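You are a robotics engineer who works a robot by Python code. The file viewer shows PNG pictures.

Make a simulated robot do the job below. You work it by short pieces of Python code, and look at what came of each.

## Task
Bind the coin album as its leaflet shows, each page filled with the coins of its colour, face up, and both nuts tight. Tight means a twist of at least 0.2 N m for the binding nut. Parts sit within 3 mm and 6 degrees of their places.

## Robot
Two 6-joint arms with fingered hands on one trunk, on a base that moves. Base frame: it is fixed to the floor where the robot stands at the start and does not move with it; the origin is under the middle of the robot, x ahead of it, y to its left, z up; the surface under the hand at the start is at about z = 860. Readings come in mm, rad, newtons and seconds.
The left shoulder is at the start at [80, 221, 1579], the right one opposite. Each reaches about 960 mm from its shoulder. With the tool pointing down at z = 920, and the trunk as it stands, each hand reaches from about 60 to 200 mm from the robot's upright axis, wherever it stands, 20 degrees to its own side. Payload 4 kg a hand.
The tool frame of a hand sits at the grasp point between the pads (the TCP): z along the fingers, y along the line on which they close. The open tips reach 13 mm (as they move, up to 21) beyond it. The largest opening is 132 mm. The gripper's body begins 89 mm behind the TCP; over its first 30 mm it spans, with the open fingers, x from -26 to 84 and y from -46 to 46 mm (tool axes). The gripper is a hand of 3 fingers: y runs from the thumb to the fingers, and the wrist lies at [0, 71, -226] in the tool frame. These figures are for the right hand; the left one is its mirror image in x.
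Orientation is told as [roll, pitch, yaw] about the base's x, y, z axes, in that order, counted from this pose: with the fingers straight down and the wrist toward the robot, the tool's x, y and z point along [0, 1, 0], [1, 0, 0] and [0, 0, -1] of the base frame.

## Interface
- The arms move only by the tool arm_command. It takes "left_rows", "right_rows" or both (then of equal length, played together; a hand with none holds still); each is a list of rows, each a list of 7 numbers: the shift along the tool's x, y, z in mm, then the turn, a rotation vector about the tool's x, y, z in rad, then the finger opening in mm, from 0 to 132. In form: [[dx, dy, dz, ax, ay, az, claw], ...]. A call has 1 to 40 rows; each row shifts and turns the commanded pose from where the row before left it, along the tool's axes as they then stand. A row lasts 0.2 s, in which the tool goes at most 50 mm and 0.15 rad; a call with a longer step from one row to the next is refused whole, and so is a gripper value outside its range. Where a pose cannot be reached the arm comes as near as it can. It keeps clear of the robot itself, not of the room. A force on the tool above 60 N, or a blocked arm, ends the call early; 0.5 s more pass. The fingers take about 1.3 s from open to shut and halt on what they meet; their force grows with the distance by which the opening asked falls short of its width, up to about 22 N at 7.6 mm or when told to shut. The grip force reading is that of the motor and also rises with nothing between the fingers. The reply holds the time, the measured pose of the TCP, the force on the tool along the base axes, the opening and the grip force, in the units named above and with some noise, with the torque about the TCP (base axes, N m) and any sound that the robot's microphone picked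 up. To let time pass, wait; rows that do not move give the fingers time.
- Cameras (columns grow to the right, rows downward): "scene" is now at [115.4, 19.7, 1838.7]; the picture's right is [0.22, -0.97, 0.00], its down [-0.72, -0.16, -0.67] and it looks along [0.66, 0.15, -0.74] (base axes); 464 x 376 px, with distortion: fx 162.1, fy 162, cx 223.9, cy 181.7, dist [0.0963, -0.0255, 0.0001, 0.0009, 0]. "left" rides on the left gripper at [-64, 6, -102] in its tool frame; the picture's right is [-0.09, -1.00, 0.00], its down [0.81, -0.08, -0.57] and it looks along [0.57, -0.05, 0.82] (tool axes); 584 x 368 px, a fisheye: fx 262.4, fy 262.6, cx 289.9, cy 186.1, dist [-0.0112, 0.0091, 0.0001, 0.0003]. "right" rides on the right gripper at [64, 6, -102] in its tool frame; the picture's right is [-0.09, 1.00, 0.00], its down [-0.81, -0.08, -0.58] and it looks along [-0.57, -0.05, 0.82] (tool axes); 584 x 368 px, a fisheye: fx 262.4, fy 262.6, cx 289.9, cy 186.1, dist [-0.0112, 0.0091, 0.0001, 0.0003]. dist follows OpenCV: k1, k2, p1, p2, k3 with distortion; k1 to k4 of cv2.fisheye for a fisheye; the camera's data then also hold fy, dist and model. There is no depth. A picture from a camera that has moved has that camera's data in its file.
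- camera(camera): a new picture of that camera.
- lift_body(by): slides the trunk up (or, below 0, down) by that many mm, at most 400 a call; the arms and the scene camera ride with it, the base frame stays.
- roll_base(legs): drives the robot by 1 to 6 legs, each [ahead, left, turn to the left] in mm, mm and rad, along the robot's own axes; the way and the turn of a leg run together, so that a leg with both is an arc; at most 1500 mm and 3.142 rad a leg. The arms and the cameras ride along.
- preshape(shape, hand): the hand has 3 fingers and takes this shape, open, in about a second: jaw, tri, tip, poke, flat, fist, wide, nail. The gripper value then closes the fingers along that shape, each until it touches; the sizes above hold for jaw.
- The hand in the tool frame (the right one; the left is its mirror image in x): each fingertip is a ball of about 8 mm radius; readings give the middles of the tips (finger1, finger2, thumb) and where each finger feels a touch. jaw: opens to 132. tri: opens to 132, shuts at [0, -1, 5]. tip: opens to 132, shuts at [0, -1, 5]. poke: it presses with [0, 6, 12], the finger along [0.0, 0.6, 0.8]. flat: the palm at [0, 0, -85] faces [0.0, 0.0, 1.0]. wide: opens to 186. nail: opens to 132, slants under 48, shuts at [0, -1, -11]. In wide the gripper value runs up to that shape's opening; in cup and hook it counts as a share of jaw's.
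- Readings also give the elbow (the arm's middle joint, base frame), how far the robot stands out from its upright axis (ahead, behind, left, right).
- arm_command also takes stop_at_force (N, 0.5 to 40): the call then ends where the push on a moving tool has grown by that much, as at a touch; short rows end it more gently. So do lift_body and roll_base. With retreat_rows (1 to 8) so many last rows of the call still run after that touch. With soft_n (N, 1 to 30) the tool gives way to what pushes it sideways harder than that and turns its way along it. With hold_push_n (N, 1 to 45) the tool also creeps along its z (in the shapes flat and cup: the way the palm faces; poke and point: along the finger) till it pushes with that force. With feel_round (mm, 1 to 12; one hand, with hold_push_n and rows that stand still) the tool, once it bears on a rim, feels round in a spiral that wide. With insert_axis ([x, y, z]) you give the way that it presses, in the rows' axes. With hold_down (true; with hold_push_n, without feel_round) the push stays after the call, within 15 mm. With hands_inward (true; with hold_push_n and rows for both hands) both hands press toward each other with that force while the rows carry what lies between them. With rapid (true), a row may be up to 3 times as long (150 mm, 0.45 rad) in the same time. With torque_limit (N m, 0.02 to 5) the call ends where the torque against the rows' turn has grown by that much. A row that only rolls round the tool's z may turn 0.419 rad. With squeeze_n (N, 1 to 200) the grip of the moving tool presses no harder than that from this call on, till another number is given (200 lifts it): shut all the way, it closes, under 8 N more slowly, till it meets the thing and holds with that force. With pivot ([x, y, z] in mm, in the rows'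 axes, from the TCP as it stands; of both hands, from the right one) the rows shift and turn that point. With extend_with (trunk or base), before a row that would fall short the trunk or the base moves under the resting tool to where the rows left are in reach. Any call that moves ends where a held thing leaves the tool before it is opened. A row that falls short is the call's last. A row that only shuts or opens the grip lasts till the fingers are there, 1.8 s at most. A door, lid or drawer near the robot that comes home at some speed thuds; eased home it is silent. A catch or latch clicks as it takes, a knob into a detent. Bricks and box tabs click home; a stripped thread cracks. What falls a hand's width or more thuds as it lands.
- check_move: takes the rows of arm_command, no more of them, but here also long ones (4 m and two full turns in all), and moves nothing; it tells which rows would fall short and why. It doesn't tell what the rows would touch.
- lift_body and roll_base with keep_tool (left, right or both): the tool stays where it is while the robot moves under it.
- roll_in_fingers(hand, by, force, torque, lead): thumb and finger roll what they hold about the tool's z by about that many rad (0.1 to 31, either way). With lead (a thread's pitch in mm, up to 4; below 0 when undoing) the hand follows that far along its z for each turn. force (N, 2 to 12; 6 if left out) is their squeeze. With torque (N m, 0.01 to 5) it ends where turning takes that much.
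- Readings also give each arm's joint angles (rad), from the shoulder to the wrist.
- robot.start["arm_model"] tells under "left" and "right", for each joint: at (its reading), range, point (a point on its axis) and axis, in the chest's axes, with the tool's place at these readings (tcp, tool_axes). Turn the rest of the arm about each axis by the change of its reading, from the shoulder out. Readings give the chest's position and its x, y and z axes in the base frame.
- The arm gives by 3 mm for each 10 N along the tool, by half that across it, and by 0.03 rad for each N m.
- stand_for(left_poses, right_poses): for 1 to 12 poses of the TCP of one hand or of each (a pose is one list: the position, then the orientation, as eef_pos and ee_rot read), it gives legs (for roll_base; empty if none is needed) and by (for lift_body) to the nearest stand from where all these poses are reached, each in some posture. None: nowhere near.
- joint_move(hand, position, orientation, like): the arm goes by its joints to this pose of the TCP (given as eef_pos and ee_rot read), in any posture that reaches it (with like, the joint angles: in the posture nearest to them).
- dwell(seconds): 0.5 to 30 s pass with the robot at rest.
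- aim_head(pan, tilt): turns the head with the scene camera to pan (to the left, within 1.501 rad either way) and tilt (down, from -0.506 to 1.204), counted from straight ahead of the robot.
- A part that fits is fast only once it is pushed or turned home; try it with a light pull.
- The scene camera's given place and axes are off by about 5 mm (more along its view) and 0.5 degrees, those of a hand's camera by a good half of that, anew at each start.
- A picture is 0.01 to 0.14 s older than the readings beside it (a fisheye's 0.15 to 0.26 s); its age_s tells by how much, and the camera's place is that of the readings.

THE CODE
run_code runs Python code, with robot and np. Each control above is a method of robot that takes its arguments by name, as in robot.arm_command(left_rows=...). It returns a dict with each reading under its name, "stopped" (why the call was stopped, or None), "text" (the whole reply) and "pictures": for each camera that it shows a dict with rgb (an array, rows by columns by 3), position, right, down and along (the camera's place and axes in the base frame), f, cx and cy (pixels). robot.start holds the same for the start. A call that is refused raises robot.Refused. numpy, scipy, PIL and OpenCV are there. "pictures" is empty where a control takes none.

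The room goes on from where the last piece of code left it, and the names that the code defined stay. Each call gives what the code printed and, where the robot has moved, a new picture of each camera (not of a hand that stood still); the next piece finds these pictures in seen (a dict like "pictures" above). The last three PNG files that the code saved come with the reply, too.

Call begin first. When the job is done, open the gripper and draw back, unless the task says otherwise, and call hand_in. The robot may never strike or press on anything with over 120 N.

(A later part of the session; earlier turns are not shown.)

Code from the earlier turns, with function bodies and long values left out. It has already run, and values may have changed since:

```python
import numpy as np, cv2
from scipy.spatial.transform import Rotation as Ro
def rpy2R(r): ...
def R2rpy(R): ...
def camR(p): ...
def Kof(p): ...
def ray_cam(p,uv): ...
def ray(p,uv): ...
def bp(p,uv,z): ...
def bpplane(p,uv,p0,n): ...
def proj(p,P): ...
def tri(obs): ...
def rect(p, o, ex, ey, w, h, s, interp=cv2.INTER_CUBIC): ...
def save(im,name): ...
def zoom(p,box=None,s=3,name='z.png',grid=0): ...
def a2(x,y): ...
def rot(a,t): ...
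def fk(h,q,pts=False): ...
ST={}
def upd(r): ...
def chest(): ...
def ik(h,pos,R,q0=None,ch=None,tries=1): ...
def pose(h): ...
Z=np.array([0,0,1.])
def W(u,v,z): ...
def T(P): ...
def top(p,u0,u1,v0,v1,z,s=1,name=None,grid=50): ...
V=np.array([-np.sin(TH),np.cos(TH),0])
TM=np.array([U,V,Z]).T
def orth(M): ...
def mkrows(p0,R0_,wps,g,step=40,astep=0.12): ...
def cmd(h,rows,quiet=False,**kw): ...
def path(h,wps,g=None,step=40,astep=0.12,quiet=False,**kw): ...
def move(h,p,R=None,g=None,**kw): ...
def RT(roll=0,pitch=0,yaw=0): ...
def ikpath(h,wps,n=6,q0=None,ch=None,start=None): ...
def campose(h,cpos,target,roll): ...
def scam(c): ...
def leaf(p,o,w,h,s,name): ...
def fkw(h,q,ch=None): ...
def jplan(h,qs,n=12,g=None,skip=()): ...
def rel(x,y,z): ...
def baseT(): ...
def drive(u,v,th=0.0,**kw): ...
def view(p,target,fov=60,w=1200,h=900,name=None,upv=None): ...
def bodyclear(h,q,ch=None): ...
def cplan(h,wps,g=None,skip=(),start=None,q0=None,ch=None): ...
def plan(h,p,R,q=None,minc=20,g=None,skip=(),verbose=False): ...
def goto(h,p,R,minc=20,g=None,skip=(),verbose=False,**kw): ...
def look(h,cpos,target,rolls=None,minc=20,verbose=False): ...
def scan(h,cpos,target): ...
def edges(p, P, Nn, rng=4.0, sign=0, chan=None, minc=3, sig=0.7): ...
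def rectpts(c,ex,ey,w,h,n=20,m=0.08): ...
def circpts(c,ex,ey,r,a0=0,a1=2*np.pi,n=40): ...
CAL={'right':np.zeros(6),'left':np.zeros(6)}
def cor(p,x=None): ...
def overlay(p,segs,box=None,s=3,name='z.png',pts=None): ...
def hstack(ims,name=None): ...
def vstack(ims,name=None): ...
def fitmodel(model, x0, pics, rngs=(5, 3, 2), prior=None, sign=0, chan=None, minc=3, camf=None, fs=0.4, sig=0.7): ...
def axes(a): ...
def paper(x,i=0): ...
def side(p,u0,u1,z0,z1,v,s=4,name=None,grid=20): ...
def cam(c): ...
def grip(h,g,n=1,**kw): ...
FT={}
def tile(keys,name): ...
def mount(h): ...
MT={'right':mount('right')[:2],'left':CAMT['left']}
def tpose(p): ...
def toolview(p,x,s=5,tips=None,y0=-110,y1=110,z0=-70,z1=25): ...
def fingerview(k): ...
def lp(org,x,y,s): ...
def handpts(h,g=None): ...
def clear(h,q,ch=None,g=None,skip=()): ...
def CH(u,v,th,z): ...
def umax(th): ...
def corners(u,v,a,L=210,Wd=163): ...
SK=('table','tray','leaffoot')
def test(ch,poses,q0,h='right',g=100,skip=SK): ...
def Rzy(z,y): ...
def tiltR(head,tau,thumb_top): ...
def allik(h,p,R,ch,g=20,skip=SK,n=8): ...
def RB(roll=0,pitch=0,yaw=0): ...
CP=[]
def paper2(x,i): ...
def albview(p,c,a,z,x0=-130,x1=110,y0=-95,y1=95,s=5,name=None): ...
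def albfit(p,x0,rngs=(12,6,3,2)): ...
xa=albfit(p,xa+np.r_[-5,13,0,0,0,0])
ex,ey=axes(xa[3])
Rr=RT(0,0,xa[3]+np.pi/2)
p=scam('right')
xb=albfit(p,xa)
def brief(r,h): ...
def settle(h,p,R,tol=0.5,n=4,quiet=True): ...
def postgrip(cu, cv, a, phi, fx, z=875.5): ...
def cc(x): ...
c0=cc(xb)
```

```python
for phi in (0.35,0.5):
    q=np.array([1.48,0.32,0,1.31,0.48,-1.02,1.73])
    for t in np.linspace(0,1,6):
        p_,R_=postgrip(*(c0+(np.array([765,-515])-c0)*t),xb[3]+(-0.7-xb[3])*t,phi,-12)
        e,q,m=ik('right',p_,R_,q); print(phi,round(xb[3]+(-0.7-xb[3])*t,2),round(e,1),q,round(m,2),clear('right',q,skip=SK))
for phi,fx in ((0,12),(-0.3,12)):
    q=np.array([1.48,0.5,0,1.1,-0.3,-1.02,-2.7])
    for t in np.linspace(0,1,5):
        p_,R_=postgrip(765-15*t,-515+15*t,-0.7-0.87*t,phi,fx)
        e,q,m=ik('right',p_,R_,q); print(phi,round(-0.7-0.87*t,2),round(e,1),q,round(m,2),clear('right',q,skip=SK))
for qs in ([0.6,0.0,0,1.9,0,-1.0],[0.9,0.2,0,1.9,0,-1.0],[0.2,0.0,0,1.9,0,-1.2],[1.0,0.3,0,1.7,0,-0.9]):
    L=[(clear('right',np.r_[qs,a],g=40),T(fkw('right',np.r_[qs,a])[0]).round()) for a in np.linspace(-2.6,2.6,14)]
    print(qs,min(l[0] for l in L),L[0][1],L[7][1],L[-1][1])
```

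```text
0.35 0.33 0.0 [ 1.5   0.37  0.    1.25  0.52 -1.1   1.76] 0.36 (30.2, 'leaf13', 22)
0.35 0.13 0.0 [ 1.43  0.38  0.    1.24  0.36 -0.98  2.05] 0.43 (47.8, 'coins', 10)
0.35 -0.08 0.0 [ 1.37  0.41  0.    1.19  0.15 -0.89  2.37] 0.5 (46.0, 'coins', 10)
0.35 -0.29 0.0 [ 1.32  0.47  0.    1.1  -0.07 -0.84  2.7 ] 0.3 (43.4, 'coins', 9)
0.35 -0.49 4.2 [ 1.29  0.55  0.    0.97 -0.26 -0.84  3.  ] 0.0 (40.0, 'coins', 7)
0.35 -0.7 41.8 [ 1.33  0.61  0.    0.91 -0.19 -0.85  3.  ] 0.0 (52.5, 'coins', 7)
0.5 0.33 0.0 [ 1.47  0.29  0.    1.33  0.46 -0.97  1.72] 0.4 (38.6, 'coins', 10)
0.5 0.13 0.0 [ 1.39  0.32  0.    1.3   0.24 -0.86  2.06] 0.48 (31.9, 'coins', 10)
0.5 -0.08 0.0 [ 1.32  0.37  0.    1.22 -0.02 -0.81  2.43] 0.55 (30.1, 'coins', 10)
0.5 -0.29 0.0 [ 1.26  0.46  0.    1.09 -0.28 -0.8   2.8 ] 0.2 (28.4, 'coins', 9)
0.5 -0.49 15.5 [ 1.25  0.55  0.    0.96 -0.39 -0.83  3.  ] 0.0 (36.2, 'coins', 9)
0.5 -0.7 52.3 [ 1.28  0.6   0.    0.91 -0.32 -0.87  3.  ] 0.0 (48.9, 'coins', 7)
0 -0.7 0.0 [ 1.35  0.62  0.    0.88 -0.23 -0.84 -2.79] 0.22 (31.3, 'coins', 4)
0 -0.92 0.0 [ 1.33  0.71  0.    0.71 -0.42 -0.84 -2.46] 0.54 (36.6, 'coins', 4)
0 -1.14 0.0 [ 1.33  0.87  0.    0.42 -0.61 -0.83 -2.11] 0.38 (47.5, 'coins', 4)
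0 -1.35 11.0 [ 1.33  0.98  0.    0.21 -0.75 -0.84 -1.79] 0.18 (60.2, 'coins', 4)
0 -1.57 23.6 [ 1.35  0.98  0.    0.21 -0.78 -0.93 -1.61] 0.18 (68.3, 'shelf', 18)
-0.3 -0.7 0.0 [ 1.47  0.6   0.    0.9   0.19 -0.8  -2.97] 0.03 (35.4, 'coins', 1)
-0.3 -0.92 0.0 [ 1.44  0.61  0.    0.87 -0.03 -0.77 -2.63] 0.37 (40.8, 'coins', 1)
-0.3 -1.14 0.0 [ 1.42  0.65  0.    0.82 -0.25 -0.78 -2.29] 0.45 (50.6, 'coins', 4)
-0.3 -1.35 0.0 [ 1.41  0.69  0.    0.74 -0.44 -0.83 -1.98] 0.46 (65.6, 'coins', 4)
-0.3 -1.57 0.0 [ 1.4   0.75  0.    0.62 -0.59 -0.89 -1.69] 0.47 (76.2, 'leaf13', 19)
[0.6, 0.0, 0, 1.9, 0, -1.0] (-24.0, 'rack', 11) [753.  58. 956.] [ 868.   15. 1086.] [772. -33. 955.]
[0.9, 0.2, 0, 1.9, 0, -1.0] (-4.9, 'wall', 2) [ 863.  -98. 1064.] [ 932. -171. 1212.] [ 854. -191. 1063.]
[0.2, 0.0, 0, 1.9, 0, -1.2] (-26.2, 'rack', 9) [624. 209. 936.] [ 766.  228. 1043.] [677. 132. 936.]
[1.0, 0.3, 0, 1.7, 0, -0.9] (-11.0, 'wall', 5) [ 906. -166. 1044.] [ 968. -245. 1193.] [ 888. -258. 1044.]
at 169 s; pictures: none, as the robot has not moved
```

```python
def selfclear(h,q):
    p,R,P=fk(h,q,True); H=handpts(h,40); C=p+H[:,:3]@R.T
    d=np.maximum(0,np.maximum([-150,-260,-1500]-C,C-np.array([130,260,300])))
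    return (np.linalg.norm(d,axis=1)-H[:,3]).min()
out=[]
for q1 in (0.8,1.0,1.2):
 for q2 in (-0.3,-0.1,0.1):
  for q3 in (1.9,2.2,2.4):
   for q5 in (-1.0,-1.4,-1.8):
    qs=[q1,q2,0,q3,0,q5]; L=[clear('right',np.r_[qs,a],g=40) for a in np.linspace(-2.6,2.6,8)]
    out.append((min(L),qs,round(min(selfclear('right',np.r_[qs,a]) for a in (-1.5,0,1.5))),T(fkw('right',np.r_[qs,2.6])[0]).round()))
out.sort(key=lambda a:-a[0][0])
for o in out[:10]: print(o)
```

```text
((84.2, 'coins', 1), [1.2, -0.1, 0, 2.2, 0, -1.0], 210, array([ 695., -315., 1046.]))
((70.0, 'rack', 4), [1.2, -0.3, 0, 2.4, 0, -1.0], 136, array([ 626., -286., 1054.]))
((61.3, 'shelf', 11), [1.2, -0.1, 0, 2.4, 0, -1.4], 176, array([ 630., -287., 1078.]))
((57.6, 'shelf', 14), [1.2, 0.1, 0, 2.2, 0, -1.8], 250, array([ 620., -283., 1053.]))
((47.1, 'coins', 1), [1.2, 0.1, 0, 1.9, 0, -1.0], 296, array([ 760., -341., 1006.]))
((46.8, 'coins', 2), [1.2, -0.1, 0, 2.2, 0, -1.4], 210, array([ 623., -284.,  997.]))
((46.6, 'shelf', 11), [1.2, 0.1, 0, 2.2, 0, -1.4], 250, array([ 699., -316., 1085.]))
((44.3, 'rack', 0), [1.2, -0.1, 0, 2.4, 0, -1.8], 176, array([ 551., -254., 1045.]))
((38.9, 'shelf', 14), [1.0, 0.1, 0, 2.2, 0, -1.4], 243, array([ 736., -228., 1085.]))
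((32.9, 'rack', 0), [1.0, -0.1, 0, 2.4, 0, -1.4], 168, array([ 663., -213., 1078.]))
at 169 s; pictures: none, as the robot has not moved
```

```python
def jgo(h,qs,n=10,minc=25,skip=(),g=None,**kw):
    wps,b=jplan(h,qs,n=n,g=g,skip=skip)
    if b[0]<minc: raise RuntimeError(f'clearance {b}')
    r=path(h,wps,g=g,quiet=True,**kw); brief(r,h)
    d=np.abs(np.array(ST[h+'_joint angles'])-qs[-1])
    if d.max()>0.25: raise RuntimeError(f"joints {ST[h+'_joint angles']} wanted {qs[-1]}")
    return r
r=cmd('right',[[3,0,0,0,0,0,100],[0,0,-20,0,0,0,100],[0,0,-30,0,0,0,100]])
goto('right',W(740,-420,1000),RT(0,0,1.9),g=40)
SP=[1.2,-0.2,0,2.3,0,-1.0]
jgo('right',[np.r_[SP,-2.4]]); jgo('right',[np.r_[SP,1.8]],n=36)
```

```text
t=170.1 right T=[ 792.1 -510.5  933.3] rpy=[-0.001, 0.003, 1.945] F=[-0.3  0.7 -0.6] w=100.0 gf=0.0 
t=171.6 right T=[ 740.6 -419.7  999.7] rpy=[0.001, -0.005, 1.902] F=[-0.3 -0.5  0. ] w=38.6 gf=0.1 
t=175.0 right T=[ 709.5 -203.  1057.6] rpy=[-0.666, 0.209, 2.18] F=[-0.1 -0.4  0. ] w=40.2 gf=0.2 
t=182.7 right T=[ 669.5 -346.1 1097.9] rpy=[1.069, -0.14, -2.682] F=[ 0.6 -0.3  0.7] w=40.2 gf=0.1
at 183 s; pictures: scene, right
```

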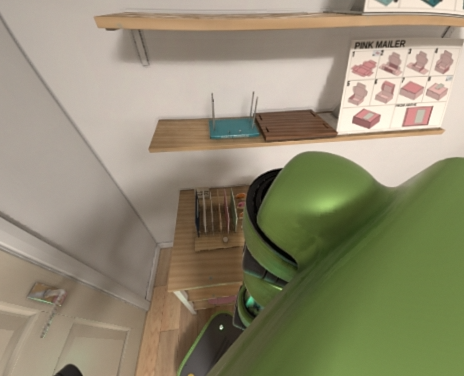

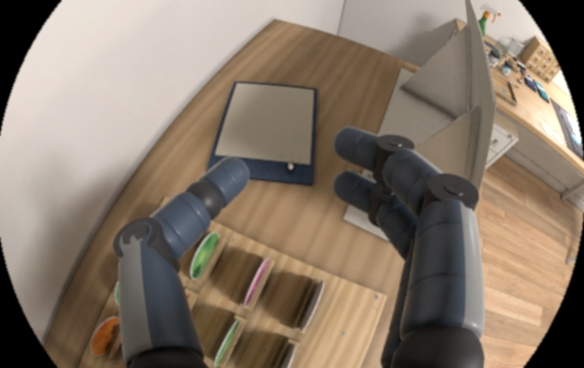

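```python
pg,Rg=postgrip(*c0,xb[3],0.42,-12)
goto('right',pg+Z*110+V*30,Rg,g=60,minc=15)
goto('right',pg+Z*35,Rg,g=112,minc=12,skip=SK); settle('right',pg+Z*35,Rg)
p=scam('right'); CP.append(p); xb2=albfit(p,xb)
```

```text
t=184.5 right T=[ 758.5 -433.8  994.2] rpy=[0.416, -0.048, -2.718] F=[0.6 0.8 0.5] w=59.3 gf=0.0 
t=185.7 right T=[ 761.2 -465.6  917. ] rpy=[0.415, -0.047, -2.706] F=[-0.4  0.4 -0.5] w=112.6 gf=0.0 
album [ 788.14 -556.96  864.95] 0.333 [(46, 46, 0.08)]
at 189 s; pictures: scene, right
```

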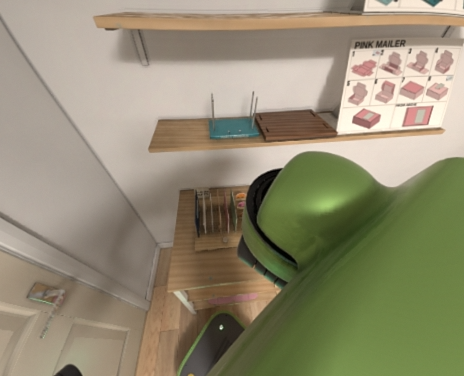

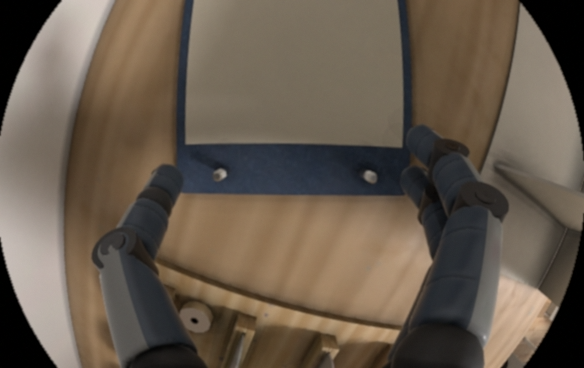

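```python
MT['right']=mount('right')[:2]; print(mount('right')[0],mount('right')[2])
def toolcam(p,x=None):
    # camera in the tool frame
    c,M=MT[p['hand']]; q=dict(p); q['position']=c; q['right'],q['down'],q['along']=M.T; return cor(q,x)
keys=[('wide',160),('wide',150),('wide',140),('wide',100),('jaw',132),('jaw',70),('jaw',60),('jaw',30),('jaw',15),('tip',60),('tip',30),('tri',60),('tri',30)]
def tiparcs(tips,cpos,r,which=(0,1,2)):
    segs=[]
    for j in which:
        t=np.array(tips[j],float); t[0]=[12,-12,0][j]; o=abs(t[1]); sg=np.sign(t[1])
        d=min(o+15,30+(2*o-16)*0.3) if o<74 else o-8
        ax=t-np.array([t[0],sg*d,t[2]-23]); ax/=np.linalg.norm(ax)
        v=t-cpos; D=np.linalg.norm(v); v/=D; e1=ax-v*(ax@v); e1/=np.linalg.norm(e1); e2=np.cross(v,e1)
        segs+=circpts(t,e1,e2,r/np.sqrt(1-r*r/D/D),-1.4,1.5,12)
    return segs
fp=[FT[k][2] for k in keys]
mdl=lambda x,i: tiparcs(FT[keys[i]][1],MT['right'][0],x[6],(0,2))
x,q,E=fitmodel(mdl,np.r_[CAL['right'],8],fp,camf=lambda x,i:toolcam(fp[i],x[:6]),prior=[3,3,3,5,5,5,2],sign=1,rngs=(6,4,3),fs=0.8); print(x,q)
hstack([overlay(toolcam(fp[i],x[:6]),mdl(x,i),(90,110,500,220),3,None,E[i]).transpose(1,0,2) for i in (1,4,6,8)]).transpose(1,0,2).copy().shape
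vstack([overlay(toolcam(fp[i],x[:6]),mdl(x,i),(90,110,500,220),3,None,E[i]) for i in (1,4,6,8)],'a.png');
```

```text
[  63.78    4.97 -102.19] 12
[ -1.05  -2.74   1.43  -7.3   10.76 -19.01   8.46] [(23, 13, 0.67), (23, 14, 0.63), (23, 10, 0.8), (22, 8, 0.98), (23, 14, 0.59), (22, 8, 0.96), (22, 14, 0.29), (23, 7, 0.79), (21, 6, 0.77), (23, 14, 0.44), (23, 9, 0.76), (23, 13, 0.55), (22, 6, 0.97)]
at 189 s; pictures: a.png
```

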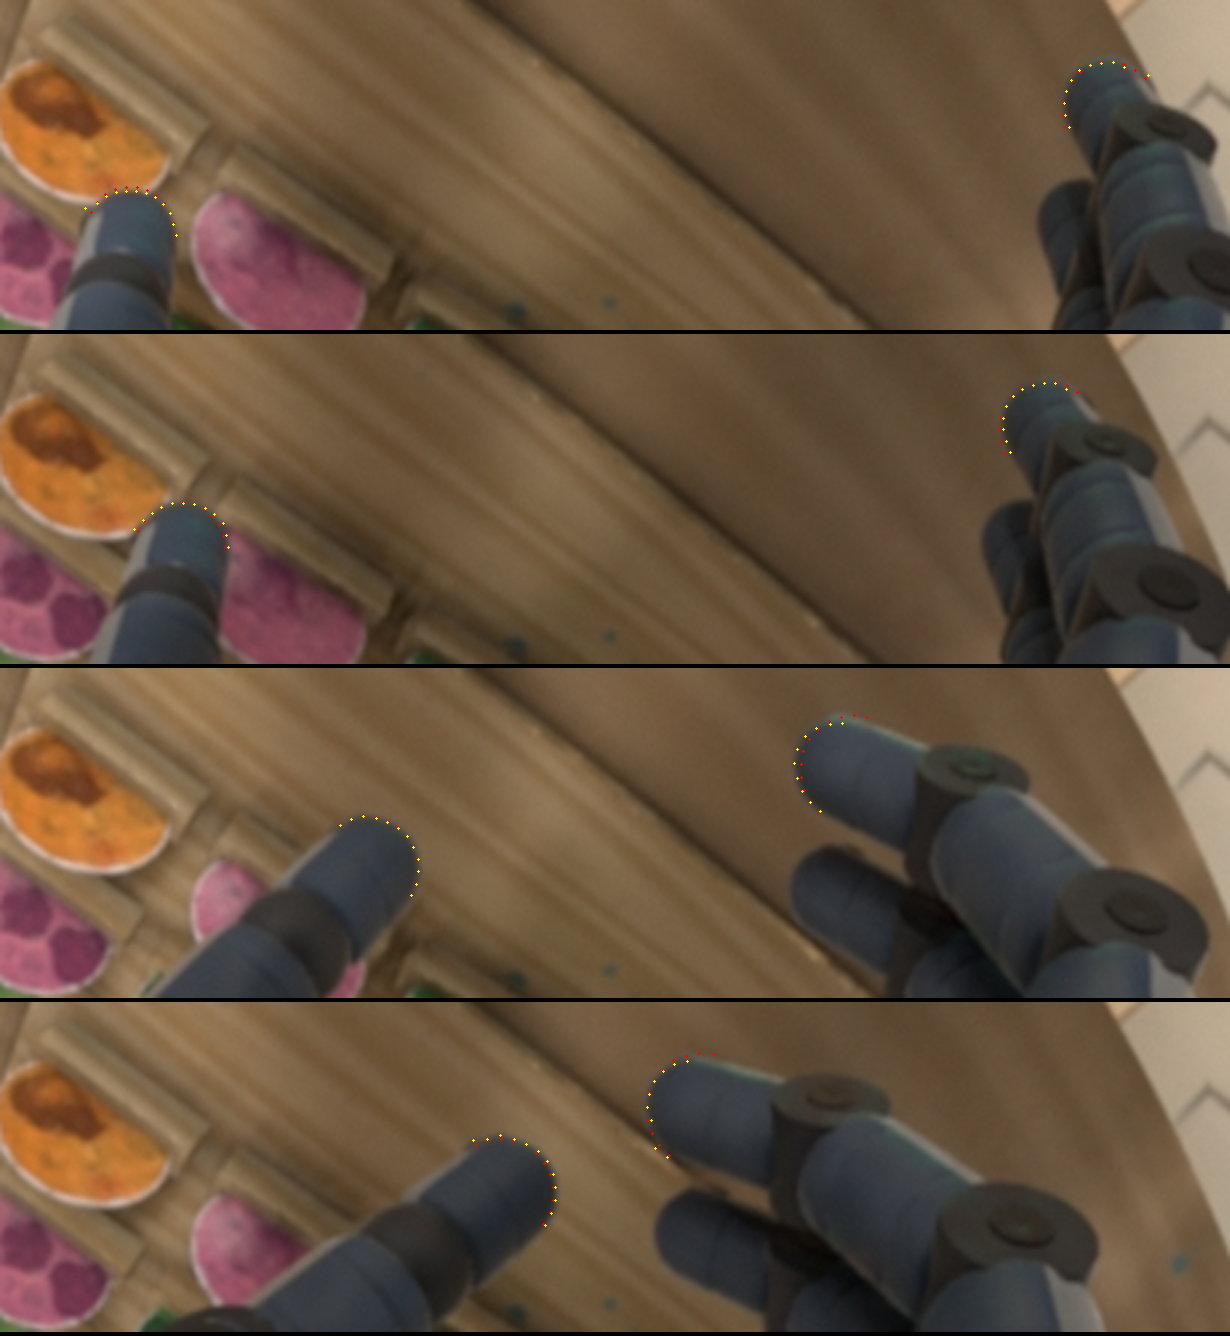

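```python
c0=cc((xb+xb2)/2); pg,Rg=postgrip(*c0,xb2[3],0.42,-12,z=876)
r=move('right',pg,Rg,g=112,step=5,stop_at_force=3); settle('right',pg,Rg,quiet=False)
r=cmd('right',[[0,0,0,0,0,0,100]]*2)
p=scam('right')
r=cmd('right',[[0,0,0,0,0,0,89]]*6,squeeze_n=8); print(r['right_fingertips'])
```

```text
t=191.1 right T=[ 756.9 -464.7  882.6] rpy=[0.42, -0.049, -2.715] F=[0.6 0.4 0.2] w=112.6 gf=0.1 
settled [ 0.39  0.5  -0.07]
t=195.9 right T=[ 757.9 -463.6  882.3] rpy=[0.419, -0.05, -2.719] F=[-0.3  0.1  0.2] w=101.8 gf=0.1 
t=198.6 right T=[ 758.2 -463.7  882.6] rpy=[0.419, -0.049, -2.719] F=[-0.1 -0.   0.1] w=92.1 gf=4.3  right_touch=[None, [-11.0, 49.6, 5.4], [-3.9, -51.5, 7.9]]
[[11.8, 51.7, 6.3], [-12.4, 55.9, 4.9], [-0.4, -54.2, 5.3]]
at 199 s; pictures: scene, right
```

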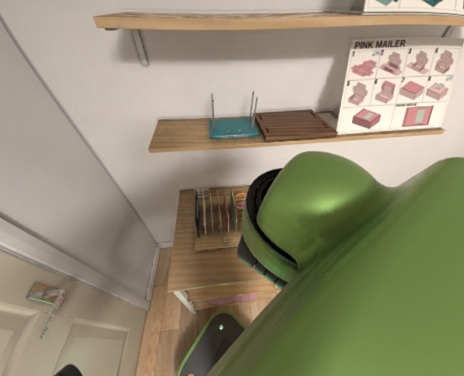

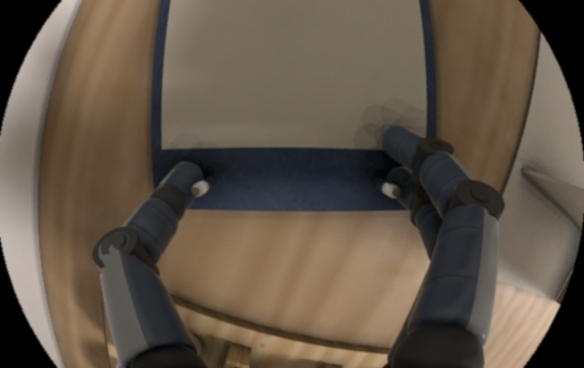

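```python
ps=[postgrip(*(c0+(np.array([770,-518])-c0)*t),xb2[3]+(-0.38-xb2[3])*t,0.42,-12,z=876.5) for t in np.linspace(0,1,9)[1:]]
print(cplan('right',ps,skip=SK))
r=path('right',ps[:3],step=6,astep=0.04,stop_at_force=6)
p=scam('right')
def xfrom(cu,cv,a): return np.r_[T(W(cu,cv,0)+axes(a)[0]*14)[:2],864.5,a,171,150.3]
t=3/8; xe=xfrom(*(c0+(np.array([770,-518])-c0)*t),xb2[3]+(-0.38-xb2[3])*t); print(xe); albfit(p,xe);
```

```text
{'err': np.float64(0.0), 'margin': np.float64(0.09), 'clear': (32.3, 'coins', 9), 'q': array([ 1.26,  0.49,  0.  ,  1.05, -0.28, -0.84,  2.91]), 'jump': np.float64(0.15)}
t=201.0 right T=[ 773.2 -450.3  882.3] rpy=[0.415, -0.054, -2.981] F=[-1.1 -0.6 -0.1] w=86.9 gf=0.0  right_touch=[None, [-11.5, 46.1, 4.1], None]
[ 780.27 -548.25  864.5     0.07  171.    150.3 ]
album [ 792.7  -540.67  864.11] 0.188 [(39, 38, 0.01)]
at 201 s; pictures: scene, right
```

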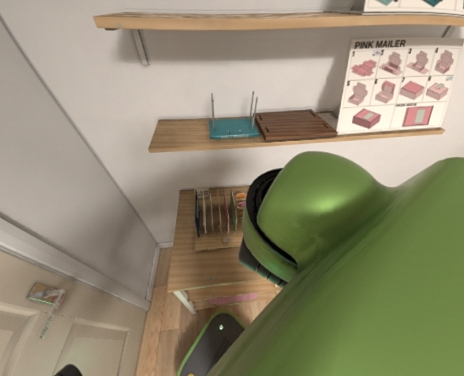

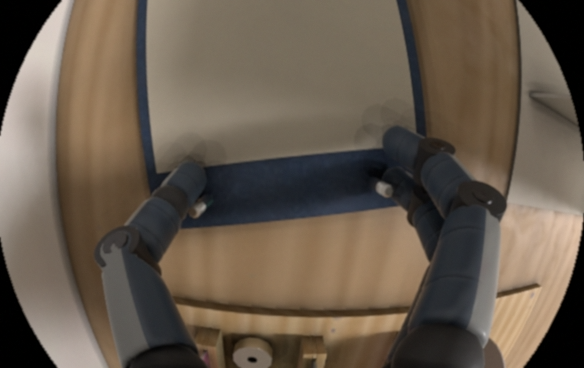

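```python
xc=albfit(p,xe); c0=cc(xc)
def postpush(cu,cv,a,phi,gap=0,z=876.5,sgn=1):
    ex,ey=axes(a); C=W(cu,cv,z); o=(11.3+gap)*sgn
    Th=C+ex*(-88.5-o)+ey*45; Fi=C+ex*(-88.5+o)-ey*45
    D=np.linalg.norm(Fi-Th); g=np.sqrt(D*D-144)-17.2
    th=np.array([0,-g/2-9.1,4.0]); fi=np.array([-12,g/2+8.1,4.8]); at=(fi-th)/np.linalg.norm(fi-th); mt=(fi+th)/2
    zt=np.array([0,0,1.])-at*at[2]; zt/=np.linalg.norm(zt); Bt=np.array([np.cross(at,zt),at,zt]).T
    aw=(Fi-Th)/D; dw=np.cross(Z,aw)
    zw=-Z*np.cos(phi)+dw*np.sin(phi); Bw=np.array([np.cross(aw,zw),aw,zw]).T
    R=Bw@Bt.T; return (Th+Fi)/2-R@mt,R,g
grip('right',100,3); move('right',pose('right')[0]+Z*30)
pg,Rg,g=postpush(*c0,xc[3],0.42,gap=5,z=877); print(g)
tgt=np.array([778,-520.]); ps=[postpush(*(c0+(tgt-c0)*t),xc[3]+(-0.62-xc[3])*t,0.42,z=877)[:2] for t in np.linspace(0,1,9)]
print(cplan('right',[(pg+Z*30,Rg),(pg,Rg)]+ps,skip=SK))
move('right',pg+Z*30,Rg,g=76); settle('right',pg+Z*30,Rg)
r=move('right',pg,Rg,step=5,stop_at_force=3)
```

```text
album [ 792.7  -540.67  864.11] 0.188 [(39, 38, 0.01)]
t=202.6 right T=[ 773.3 -450.1  882.4] rpy=[0.415, -0.054, -2.981] F=[-0.  -0.3 -0.3] w=101.1 gf=0.0 
t=203.4 right T=[ 772.  -449.6  911.8] rpy=[0.415, -0.054, -2.981] F=[ 0.4 -0.1  0. ] w=101.1 gf=0.1 
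77.76715221591095
{'err': np.float64(0.0), 'margin': np.float64(0.1), 'clear': (28.1, 'coins', 8), 'q': array([ 1.26,  0.61,  0.  ,  0.87, -0.27, -0.77,  2.9 ]), 'jump': np.float64(0.17)}
t=205.0 right T=[ 777.  -445.   914.3] rpy=[0.425, -0.059, -2.493] F=[-0.3 -0.3  0.3] w=74.8 gf=0.1 
t=209.0 right T=[ 775.4 -441.9  884.1] rpy=[0.411, -0.06, -2.5] F=[ 1.  -1.   0.3] w=74.8 gf=0.1
at 209 s; pictures: scene, right
```

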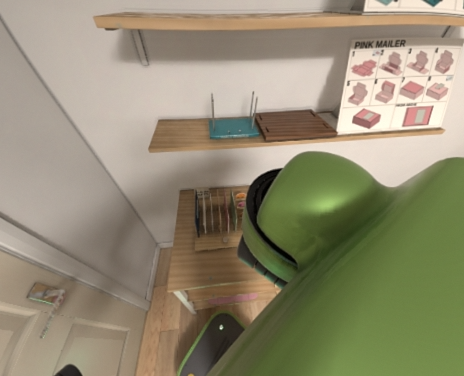

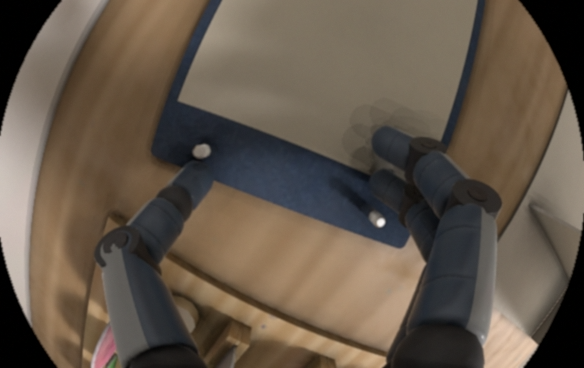

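```python
r=path('right',ps[:5],step=6,astep=0.04,stop_at_force=7)
p=scam('right'); t=0.5; xe=xfrom(*(c0+(tgt-c0)*t),xc[3]+(-0.62-xc[3])*t); print(xe); albfit(p,xe);
```

```text
t=212.9 right T=[ 804.1 -440.6  883. ] rpy=[0.42, -0.057, -2.99] F=[-0.9  0.3  3.3] w=76.2 gf=0.1  right_touch=[None, [-15.7, 47.5, -5.2], [-1.5, -47.5, 11.8]]
[ 781.04 -537.13  864.5    -0.22  171.    150.3 ]
album [ 781.45 -536.98  865.13] -0.18 [(41, 39, 0.02)]
at 213 s; pictures: scene, right
```

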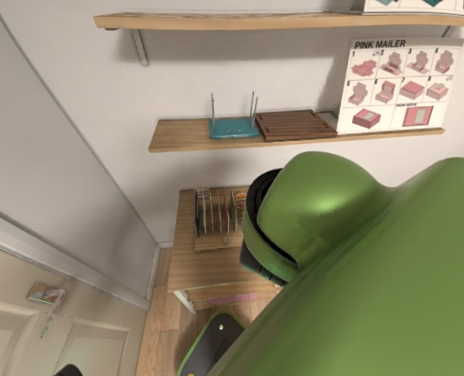

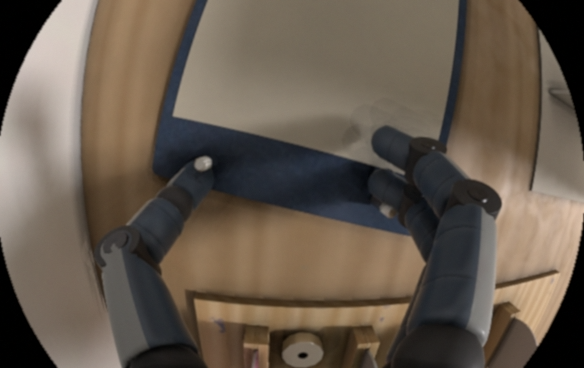

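```python
ps=[postpush(*(c0+(tgt-c0)*t),xc[3]+(-0.70-xc[3])*t,0.42-(t-0.5)*0.4,z=877.5)[:2] for t in np.linspace(0.6,1,5)]
c_=cplan('right',ps,skip=SK); print(c_)
if c_['err']<0.5 and c_['clear'][0]>20:
    r=path('right',ps,step=6,astep=0.04,stop_at_force=7)
    p=scam('right'); xd=albfit(p,xfrom(*tgt,-0.66))
```

```text
{'err': np.float64(0.0), 'margin': np.float64(0.12), 'clear': (40.5, 'coins', 10), 'q': array([ 1.33,  0.66,  0.  ,  0.81, -0.06, -0.78,  2.88]), 'jump': np.float64(0.21)}
t=217.2 right T=[ 832.  -459.9  885. ] rpy=[0.221, -0.038, 2.81] F=[-1.1  0.3  0.3] w=74.9 gf=0.1  right_touch=[None, [-18.0, 47.2, 1.7], [5.8, -41.9, 4.8]]
album [ 769.96 -532.7   864.19] -0.655 [(37, 37, 0.02)]
at 218 s; pictures: scene, right
```

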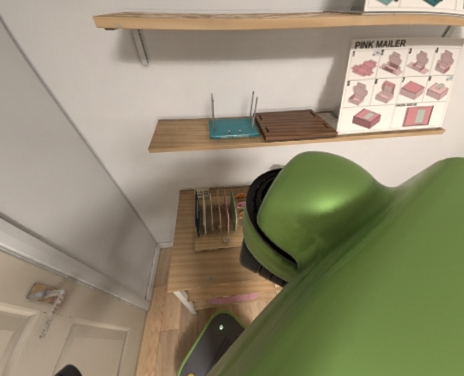

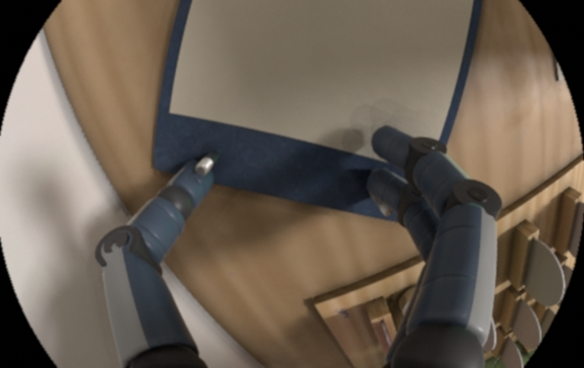

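```python
c0=cc(xd); print(c0)
q=np.array(ST['right_joint angles'])
for a,phi in ((-0.75,0.1),(-0.85,0.0),(-0.92,-0.08),(-1.0,-0.12)):
    p_,R_,g=postpush(770,-515,a,phi,z=878); e,q,m=ik('right',p_,R_,q); print(a,phi,round(e,1),q,clear('right',q,skip=SK))
for bv,z in ((12,1450),(-60,1430),(-120,1430)):
  for phi in (0,0.25):
    q=np.array([1.35,0.62,0,0.88,-0.23,-0.84,-2.79]); ch=CH(63,bv,0.81,z); o=[]
    for a in (-0.85,-0.95,-1.2,-1.57):
        p_,R_,g=postpush(765,-510,a,phi if a>-1 else 0,z=878); e,q,m=ik('right',p_,R_,q,ch); o.append(f"a{a} e{e:.1f} q6 {q[6]:.2f} q3 {q[3]:.2f} {clear('right',q,ch,skip=SK)[:2]}")
    print(bv,z,phi,o)
```

```text
[ 778.48 -521.6 ]
-0.75 0.1 0.0 [ 1.38  0.65  0.    0.84  0.06 -0.81  2.88] (56.3, 'wall', 8)
-0.85 0.0 0.0 [ 1.41  0.69  0.    0.76  0.11 -0.77  2.96] (55.4, 'wall', 8)
-0.92 -0.08 0.1 [ 1.43  0.71  0.    0.72  0.17 -0.74  3.  ] (56.2, 'wall', 8)
-1.0 -0.12 8.9 [ 1.45  0.75  0.    0.63  0.23 -0.69  3.  ] (51.7, 'leaf13', 20)
12 1450 0 ["a-0.85 e37.2 q6 -3.00 q3 0.79 (45.5, 'coins')", "a-0.95 e19.8 q6 -3.00 q3 0.74 (55.7, 'wall')", "a-1.2 e0.0 q6 -2.78 q3 0.55 (57.4, 'wall')", "a-1.57 e13.0 q6 -2.14 q3 0.21 (72.5, 'wall')"]
12 1450 0.25 ["a-0.85 e17.1 q6 -3.00 q3 0.69 (44.7, 'coins')", "a-0.95 e0.0 q6 -3.00 q3 0.66 (49.7, 'wall')", "a-1.2 e0.0 q6 -2.78 q3 0.55 (57.4, 'wall')", "a-1.57 e13.0 q6 -2.14 q3 0.21 (72.5, 'wall')"]
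-60 1430 0 ["a-0.85 e23.5 q6 -3.00 q3 1.14 (49.7, 'coins')", "a-0.95 e6.0 q6 -3.00 q3 1.10 (57.8, 'wall')", "a-1.2 e0.0 q6 -2.72 q3 0.98 (57.4, 'wall')", "a-1.57 e0.0 q6 -2.26 q3 0.74 (59.9, 'wall')"]
-60 1430 0.25 ["a-0.85 e10.0 q6 -3.00 q3 1.06 (45.7, 'coins')", "a-0.95 e0.0 q6 -2.95 q3 1.00 (49.7, 'wall')", "a-1.2 e0.0 q6 -2.72 q3 0.98 (57.4, 'wall')", "a-1.57 e0.0 q6 -2.26 q3 0.74 (59.9, 'wall')"]
-120 1430 0 ["a-0.85 e8.2 q6 -3.00 q3 1.27 (42.3, 'leaf13')", "a-0.95 e0.0 q6 -2.94 q3 1.24 (38.4, 'leaf13')", "a-1.2 e0.0 q6 -2.63 q3 1.13 (41.2, 'leaf13')", "a-1.57 e0.0 q6 -2.22 q3 0.94 (36.4, 'leaf13')"]
-120 1430 0.25 ["a-0.85 e0.0 q6 -2.98 q3 1.19 (49.9, 'coins')", "a-0.95 e0.0 q6 -2.86 q3 1.12 (49.7, 'wall')", "a-1.2 e0.0 q6 -2.63 q3 1.13 (41.2, 'leaf13')", "a-1.57 e0.0 q6 -2.22 q3 0.94 (36.4, 'leaf13')"]
at 218 s; pictures: none, as the robot has not moved
```

```python
ps=[postpush(*(c0+(np.array([770,-515])-c0)*t),-0.70-0.16*t,0.22-0.24*t,z=878)[:2] for t in (0.33,0.66,1)]
r=path('right',ps,step=6,astep=0.04,stop_at_force=7)
pb,Rb,_=postpush(770,-515,-0.82,0,gap=3,z=879)
move('right',pb,Rb,step=6,astep=0.04); move('right',pb+Z*45,Rb,step=15)
p=scam('right'); xd=albfit(p,xfrom(770,-515,-0.82)); CQ=[p]
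goto('right',W(740,-400,1010),RT(0.2,0,3.2),g=40)
jgo('right',[np.r_[SP,2.4]]); CQ.append(scam('right')); jgo('right',[np.r_[SP,-2.6]],n=40)
```

```text
t=220.2 right T=[ 834.7 -460.9  880.8] rpy=[-0.02, -0.014, 2.653] F=[ 1.  -0.3  0.6] w=76.2 gf=0.1  right_touch=[None, [-18.0, 49.2, 2.1], [2.4, -40.5, 4.2]]
t=221.3 right T=[ 831.  -460.9  884.5] rpy=[-0.002, -0.005, 2.756] F=[-0.1 -0.2  0.3] w=76.1 gf=0.0 
t=222.5 right T=[ 832.2 -459.5  927.7] rpy=[-0.002, -0.003, 2.756] F=[-0.1 -0.  -0.1] w=76.0 gf=0.1 
album [ 762.59 -522.89  864.43] -0.77 [(38, 38, 0.01)]
t=224.5 right T=[ 741.5 -401.1 1010.1] rpy=[0.2, 0.004, -3.08] F=[ 1.  -0.8  0.2] w=39.4 gf=0.1 
t=227.6 right T=[ 658.  -314.5 1058.2] rpy=[0.659, 0.208, -2.986] F=[-0.   0.1  0.8] w=40.7 gf=0.0 
t=245.1 right T=[ 693.5 -213.9 1052.8] rpy=[-0.506, 0.297, 2.318] F=[-0.4 -0.9 -1.4] w=40.7 gf=0.1
at 245 s; pictures: scene, right
```

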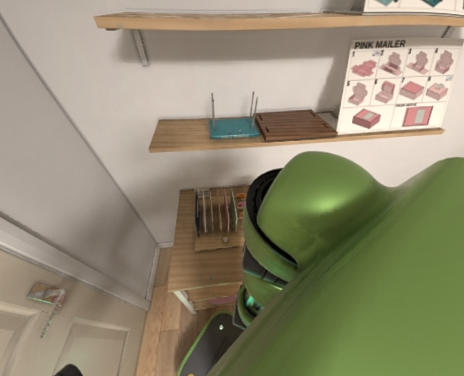

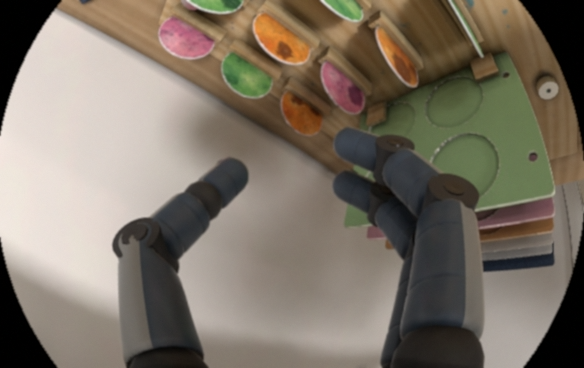

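```python
def postpush(cu,cv,a,phi,gap=0,z=876.5,beta=1.57,out=0):
    ex,ey=axes(a); C=W(cu,cv,z); o=(11.0+gap)*np.sin(beta); l=45+11.0*np.cos(beta)+out
    Th=C+ex*(-88.5-o)+ey*l; Fi=C+ex*(-88.5+o)-ey*l
    D=np.linalg.norm(Fi-Th); g=np.sqrt(D*D-144)-17.2
    th=np.array([0,-g/2-9.1,4.0]); fi=np.array([-12,g/2+8.1,4.8]); at=(fi-th)/np.linalg.norm(fi-th); mt=(fi+th)/2
    zt=np.array([0,0,1.])-at*at[2]; zt/=np.linalg.norm(zt); Bt=np.array([np.cross(at,zt),at,zt]).T
    aw=(Fi-Th)/D; dw=np.cross(Z,aw)
    zw=-Z*np.cos(phi)+dw*np.sin(phi); Bw=np.array([np.cross(aw,zw),aw,zw]).T
    R=Bw@Bt.T; return (Th+Fi)/2-R@mt,R,g
goto('right',W(690,-290,1020),RT(0,0,2.0))
drive(60,-120,0.81,keep_tool='right')
c0=cc(xd); print(c0)
q=np.array(ST['right_joint angles'])
for a,phi in ((-0.77,0.3),(-0.77,0.4),(-0.9,0.25),(-1.1,0.1),(-1.3,0),(-1.62,0)):
    p_,R_,g=postpush(765,-510,a,phi,z=877,beta=1.0); e,q,m=ik('right',p_,R_,q); print(a,phi,round(e,1),q,clear('right',q,skip=SK),round(g))
```

```text
t=247.1 right T=[ 692.  -288.9 1018.3] rpy=[0.0, 0.0, 2.002] F=[ 0.9 -0.1  0.3] w=40.7 gf=0.1 
base [  60.8  -119.84    0.8 ] None [406.0, 290.0, 315.0, 640.0]
[ 772.34 -512.84]
-0.77 0.3 0.0 [ 1.07  0.48  0.    1.1  -0.43 -1.   -2.91] (45.3, 'coins', 7) 86
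-0.77 0.4 0.0 [ 1.03  0.51  0.    1.04 -0.55 -1.01 -2.87] (41.0, 'coins', 7) 86
-0.9 0.25 0.0 [ 1.08  0.53  0.    1.03 -0.46 -1.01 -2.77] (52.1, 'wall', 12) 86
-1.1 0.1 0.0 [ 1.14  0.56  0.    0.99 -0.43 -1.   -2.58] (53.0, 'leaf13', 18) 86
-1.3 0 0.0 [ 1.18  0.58  0.    0.96 -0.47 -1.   -2.36] (40.8, 'leaf13', 18) 86
-1.62 0 0.0 [ 1.19  0.7   0.    0.75 -0.62 -1.08 -2.01] (44.0, 'leaf13', 18) 86
at 251 s; pictures: scene, right, left
```

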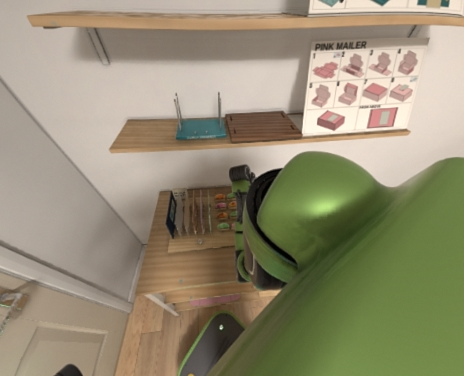

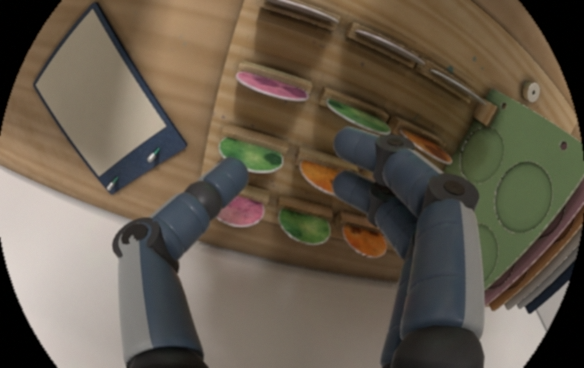

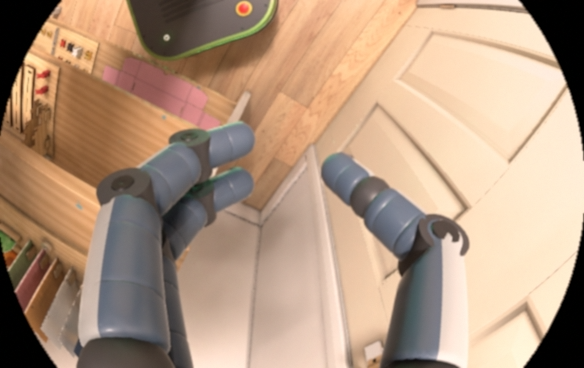

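```python
CQ.append(seen['right']); CQ[-1]['hand']='right'
pg,Rg,g=postpush(*c0,xd[3],0.33,z=877,beta=1.0)
goto('right',W(770,-420,990),Rg,g=104,minc=15); CQ.append(scam('right'))
goto('right',pg+Z*40,Rg,g=104,minc=15,skip=SK); settle('right',pg+Z*40,Rg)
p=scam('right'); CQ.append(p); xe=albfit(p,xd)
c0=cc(xe); pg,Rg,g=postpush(*c0,xe[3],0.33,z=877,beta=1.0)
r=move('right',pg,Rg,step=5,stop_at_force=3); settle('right',pg,Rg,quiet=False)
r=cmd('right',[[0,0,0,0,0,0,86]]*4)
```

```text
Traceback (most recent call last):
  File "code65", line 4, in <module>
    goto('right',W(770,-420,990),Rg,g=104,minc=15); CQ.append(scam('right'))
    ~~~~^^^^^^^^^^^^^^^^^^^^^^^^^^^^^^^^^^^^^^^^^^
RuntimeError: no path
at 251 s; pictures: none, as the robot has not moved
```

```python
goto('right',W(790,-440,975),RT(0.1,0,2.2),g=104,minc=15); CQ.append(scam('right'))
goto('right',pg+Z*32,Rg,g=104,minc=15,skip=SK,verbose=True); settle('right',pg+Z*32,Rg)
p=scam('right'); CQ.append(p); xe=albfit(p,xd)
c0=cc(xe); pg,Rg,g=postpush(*c0,xe[3],0.33,z=877,beta=1.0)
r=move('right',pg,Rg,step=5,stop_at_force=3); settle('right',pg,Rg,quiet=False)
r=cmd('right',[[0,0,0,0,0,0,86]]*4)
```

```text
t=252.1 right T=[ 788.8 -440.1  976.3] rpy=[0.099, -0.001, 2.198] F=[ 0.8 -0.3  0.2] w=105.2 gf=0.1 
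{'err': np.float64(0.0), 'margin': np.float64(0.06), 'clear': (37.5, 'coins', 1), 'q': array([ 1.05,  0.5 ,  0.  ,  1.16, -0.45, -1.08, -2.94]), 'jump': np.float64(0.1)}
t=254.9 right T=[ 831.9 -454.5  915.9] rpy=[0.329, -0.047, 2.659] F=[ 0.3 -0.8 -0.6] w=105.2 gf=0.1 
album [ 762.21 -523.93  864.05] -0.772 [(42, 42, 0.01)]
t=259.5 right T=[ 831.8 -452.9  883.3] rpy=[0.329, -0.044, 2.658] F=[-0.4  0.   0.2] w=105.2 gf=0.1 
settled [ 0.31  1.6  -0.61]
t=263.4 right T=[ 831.6 -452.5  882.5] rpy=[0.321, -0.048, 2.66] F=[-0.2 -0.1 -0.1] w=86.8 gf=0.1  right_touch=[None, [-15.2, 44.6, 4.4], None]
at 263 s; pictures: scene, right
```

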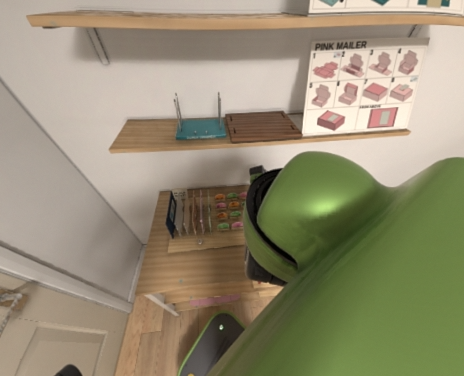

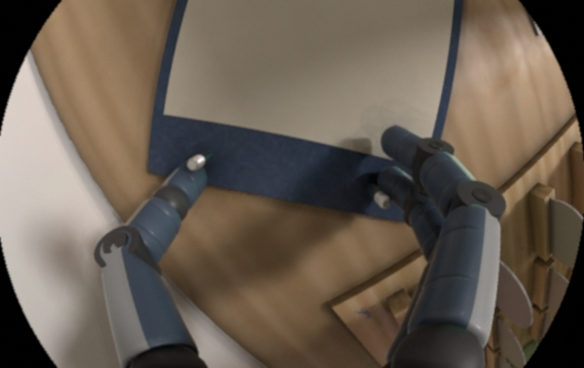

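```python
WP=[(-0.9,769,-511,0.28),(-1.03,766,-506,0.2),(-1.22,760,-496,0.1),(-1.42,752,-481,0.03),(-1.62,744,-464,0)]
ps=[postpush(u_,v_,a,phi,z=877,beta=1.0)[:2] for a,u_,v_,phi in WP]
print(cplan('right',ps,skip=SK))
r=path('right',ps[:3],step=6,astep=0.04,stop_at_force=7)
p=scam('right'); xe=albfit(p,xfrom(760,-496,-1.18)); print(cc(xe))
```

```text
{'err': np.float64(0.0), 'margin': np.float64(0.25), 'clear': (45.2, 'wall', 12), 'q': array([ 1.12,  0.54,  0.  ,  1.02, -0.61, -1.21, -2.02]), 'jump': np.float64(0.15)}
t=266.9 right T=[ 837.6 -469.3  883.3] rpy=[0.101, -0.018, 2.221] F=[-0.5  0.1 -0.1] w=87.2 gf=0.0  right_touch=[None, [-15.0, 45.3, 5.0], [3.6, -45.3, 4.4]]
album [ 749.34 -505.77  865.48] -1.181 [(34, 34, 0.08)]
[ 762.29 -500.44]
at 267 s; pictures: scene, right
```

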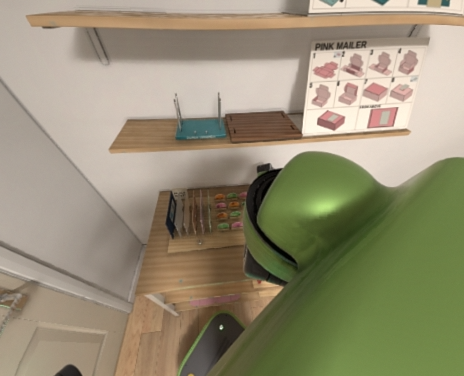

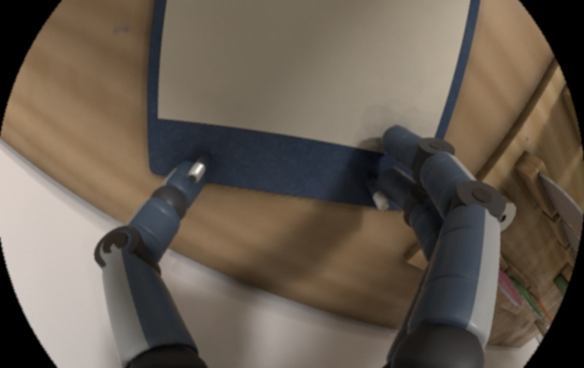

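```python
r=path('right',ps[3:],step=6,astep=0.04,stop_at_force=7)
grip('right',110,3); move('right',pose('right')[0]+Z*45,step=15)
CR=[scam('right')]; xe=albfit(CR[0],xfrom(746,-468,-1.58)); print(cc(xe))
for P_,R_ in ((W(745,-465,960),RT(0,0,1.57)),(W(720,-450,1000),RT(0.2,0,1.9)),(W(750,-440,990),RT(0.1,0.2,2.3)),(W(740,-420,990),RT(0,0.2,1.2))):
    goto('right',P_,R_,g=132,minc=15); CR.append(scam('right')); albfit(CR[-1],xe)
```

```text
t=270.3 right T=[ 827.4 -468.5  880.5] rpy=[-0.003, -0.006, 1.818] F=[-0.8  0.2  0. ] w=85.4 gf=0.0  right_touch=[None, [-15.1, 45.1, 5.0], [3.5, -45.8, 4.3]]
t=271.5 right T=[ 827.4 -468.5  880.4] rpy=[-0.003, -0.005, 1.812] F=[-0.2 -0.3  0. ] w=110.4 gf=0.2 
t=272.7 right T=[ 827.8 -469.4  924.3] rpy=[-0.003, -0.005, 1.812] F=[ 0.  -0.5  0. ] w=110.4 gf=0.0 
album [ 732.47 -465.99  864.85] -1.585 [(38, 38, 0.05)]
[ 746.47 -466.18]
t=274.3 right T=[ 744.9 -462.5  961. ] rpy=[0.003, -0.004, 1.571] F=[0.2 0.2 0.1] w=131.2 gf=0.1 
album [ 732.42 -465.81  864.11] -1.584 [(59, 59, 0.01)]
t=276.2 right T=[ 721.  -450.9 1001.3] rpy=[0.202, 0.007, 1.901] F=[-0.5  0.6 -1. ] w=131.2 gf=0.0 
album [ 734.85 -466.43  862.86] -1.583 [(80, 80, 0.15)]
t=278.0 right T=[ 749.1 -439.8  990.4] rpy=[0.094, 0.201, 2.301] F=[-0.   0.3  0.8] w=131.2 gf=0.1 
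album [ 732.94 -465.7   863.42] -1.584 [(64, 64, 0.1)]
t=281.0 right T=[ 739.9 -419.8  988.9] rpy=[0.001, 0.205, 1.201] F=[ 0.1  1.4 -0.1] w=131.2 gf=0.0 
album [ 733.47 -468.41  864.63] -1.584 [(76, 76, 0.19)]
at 281 s; pictures: scene, right
```

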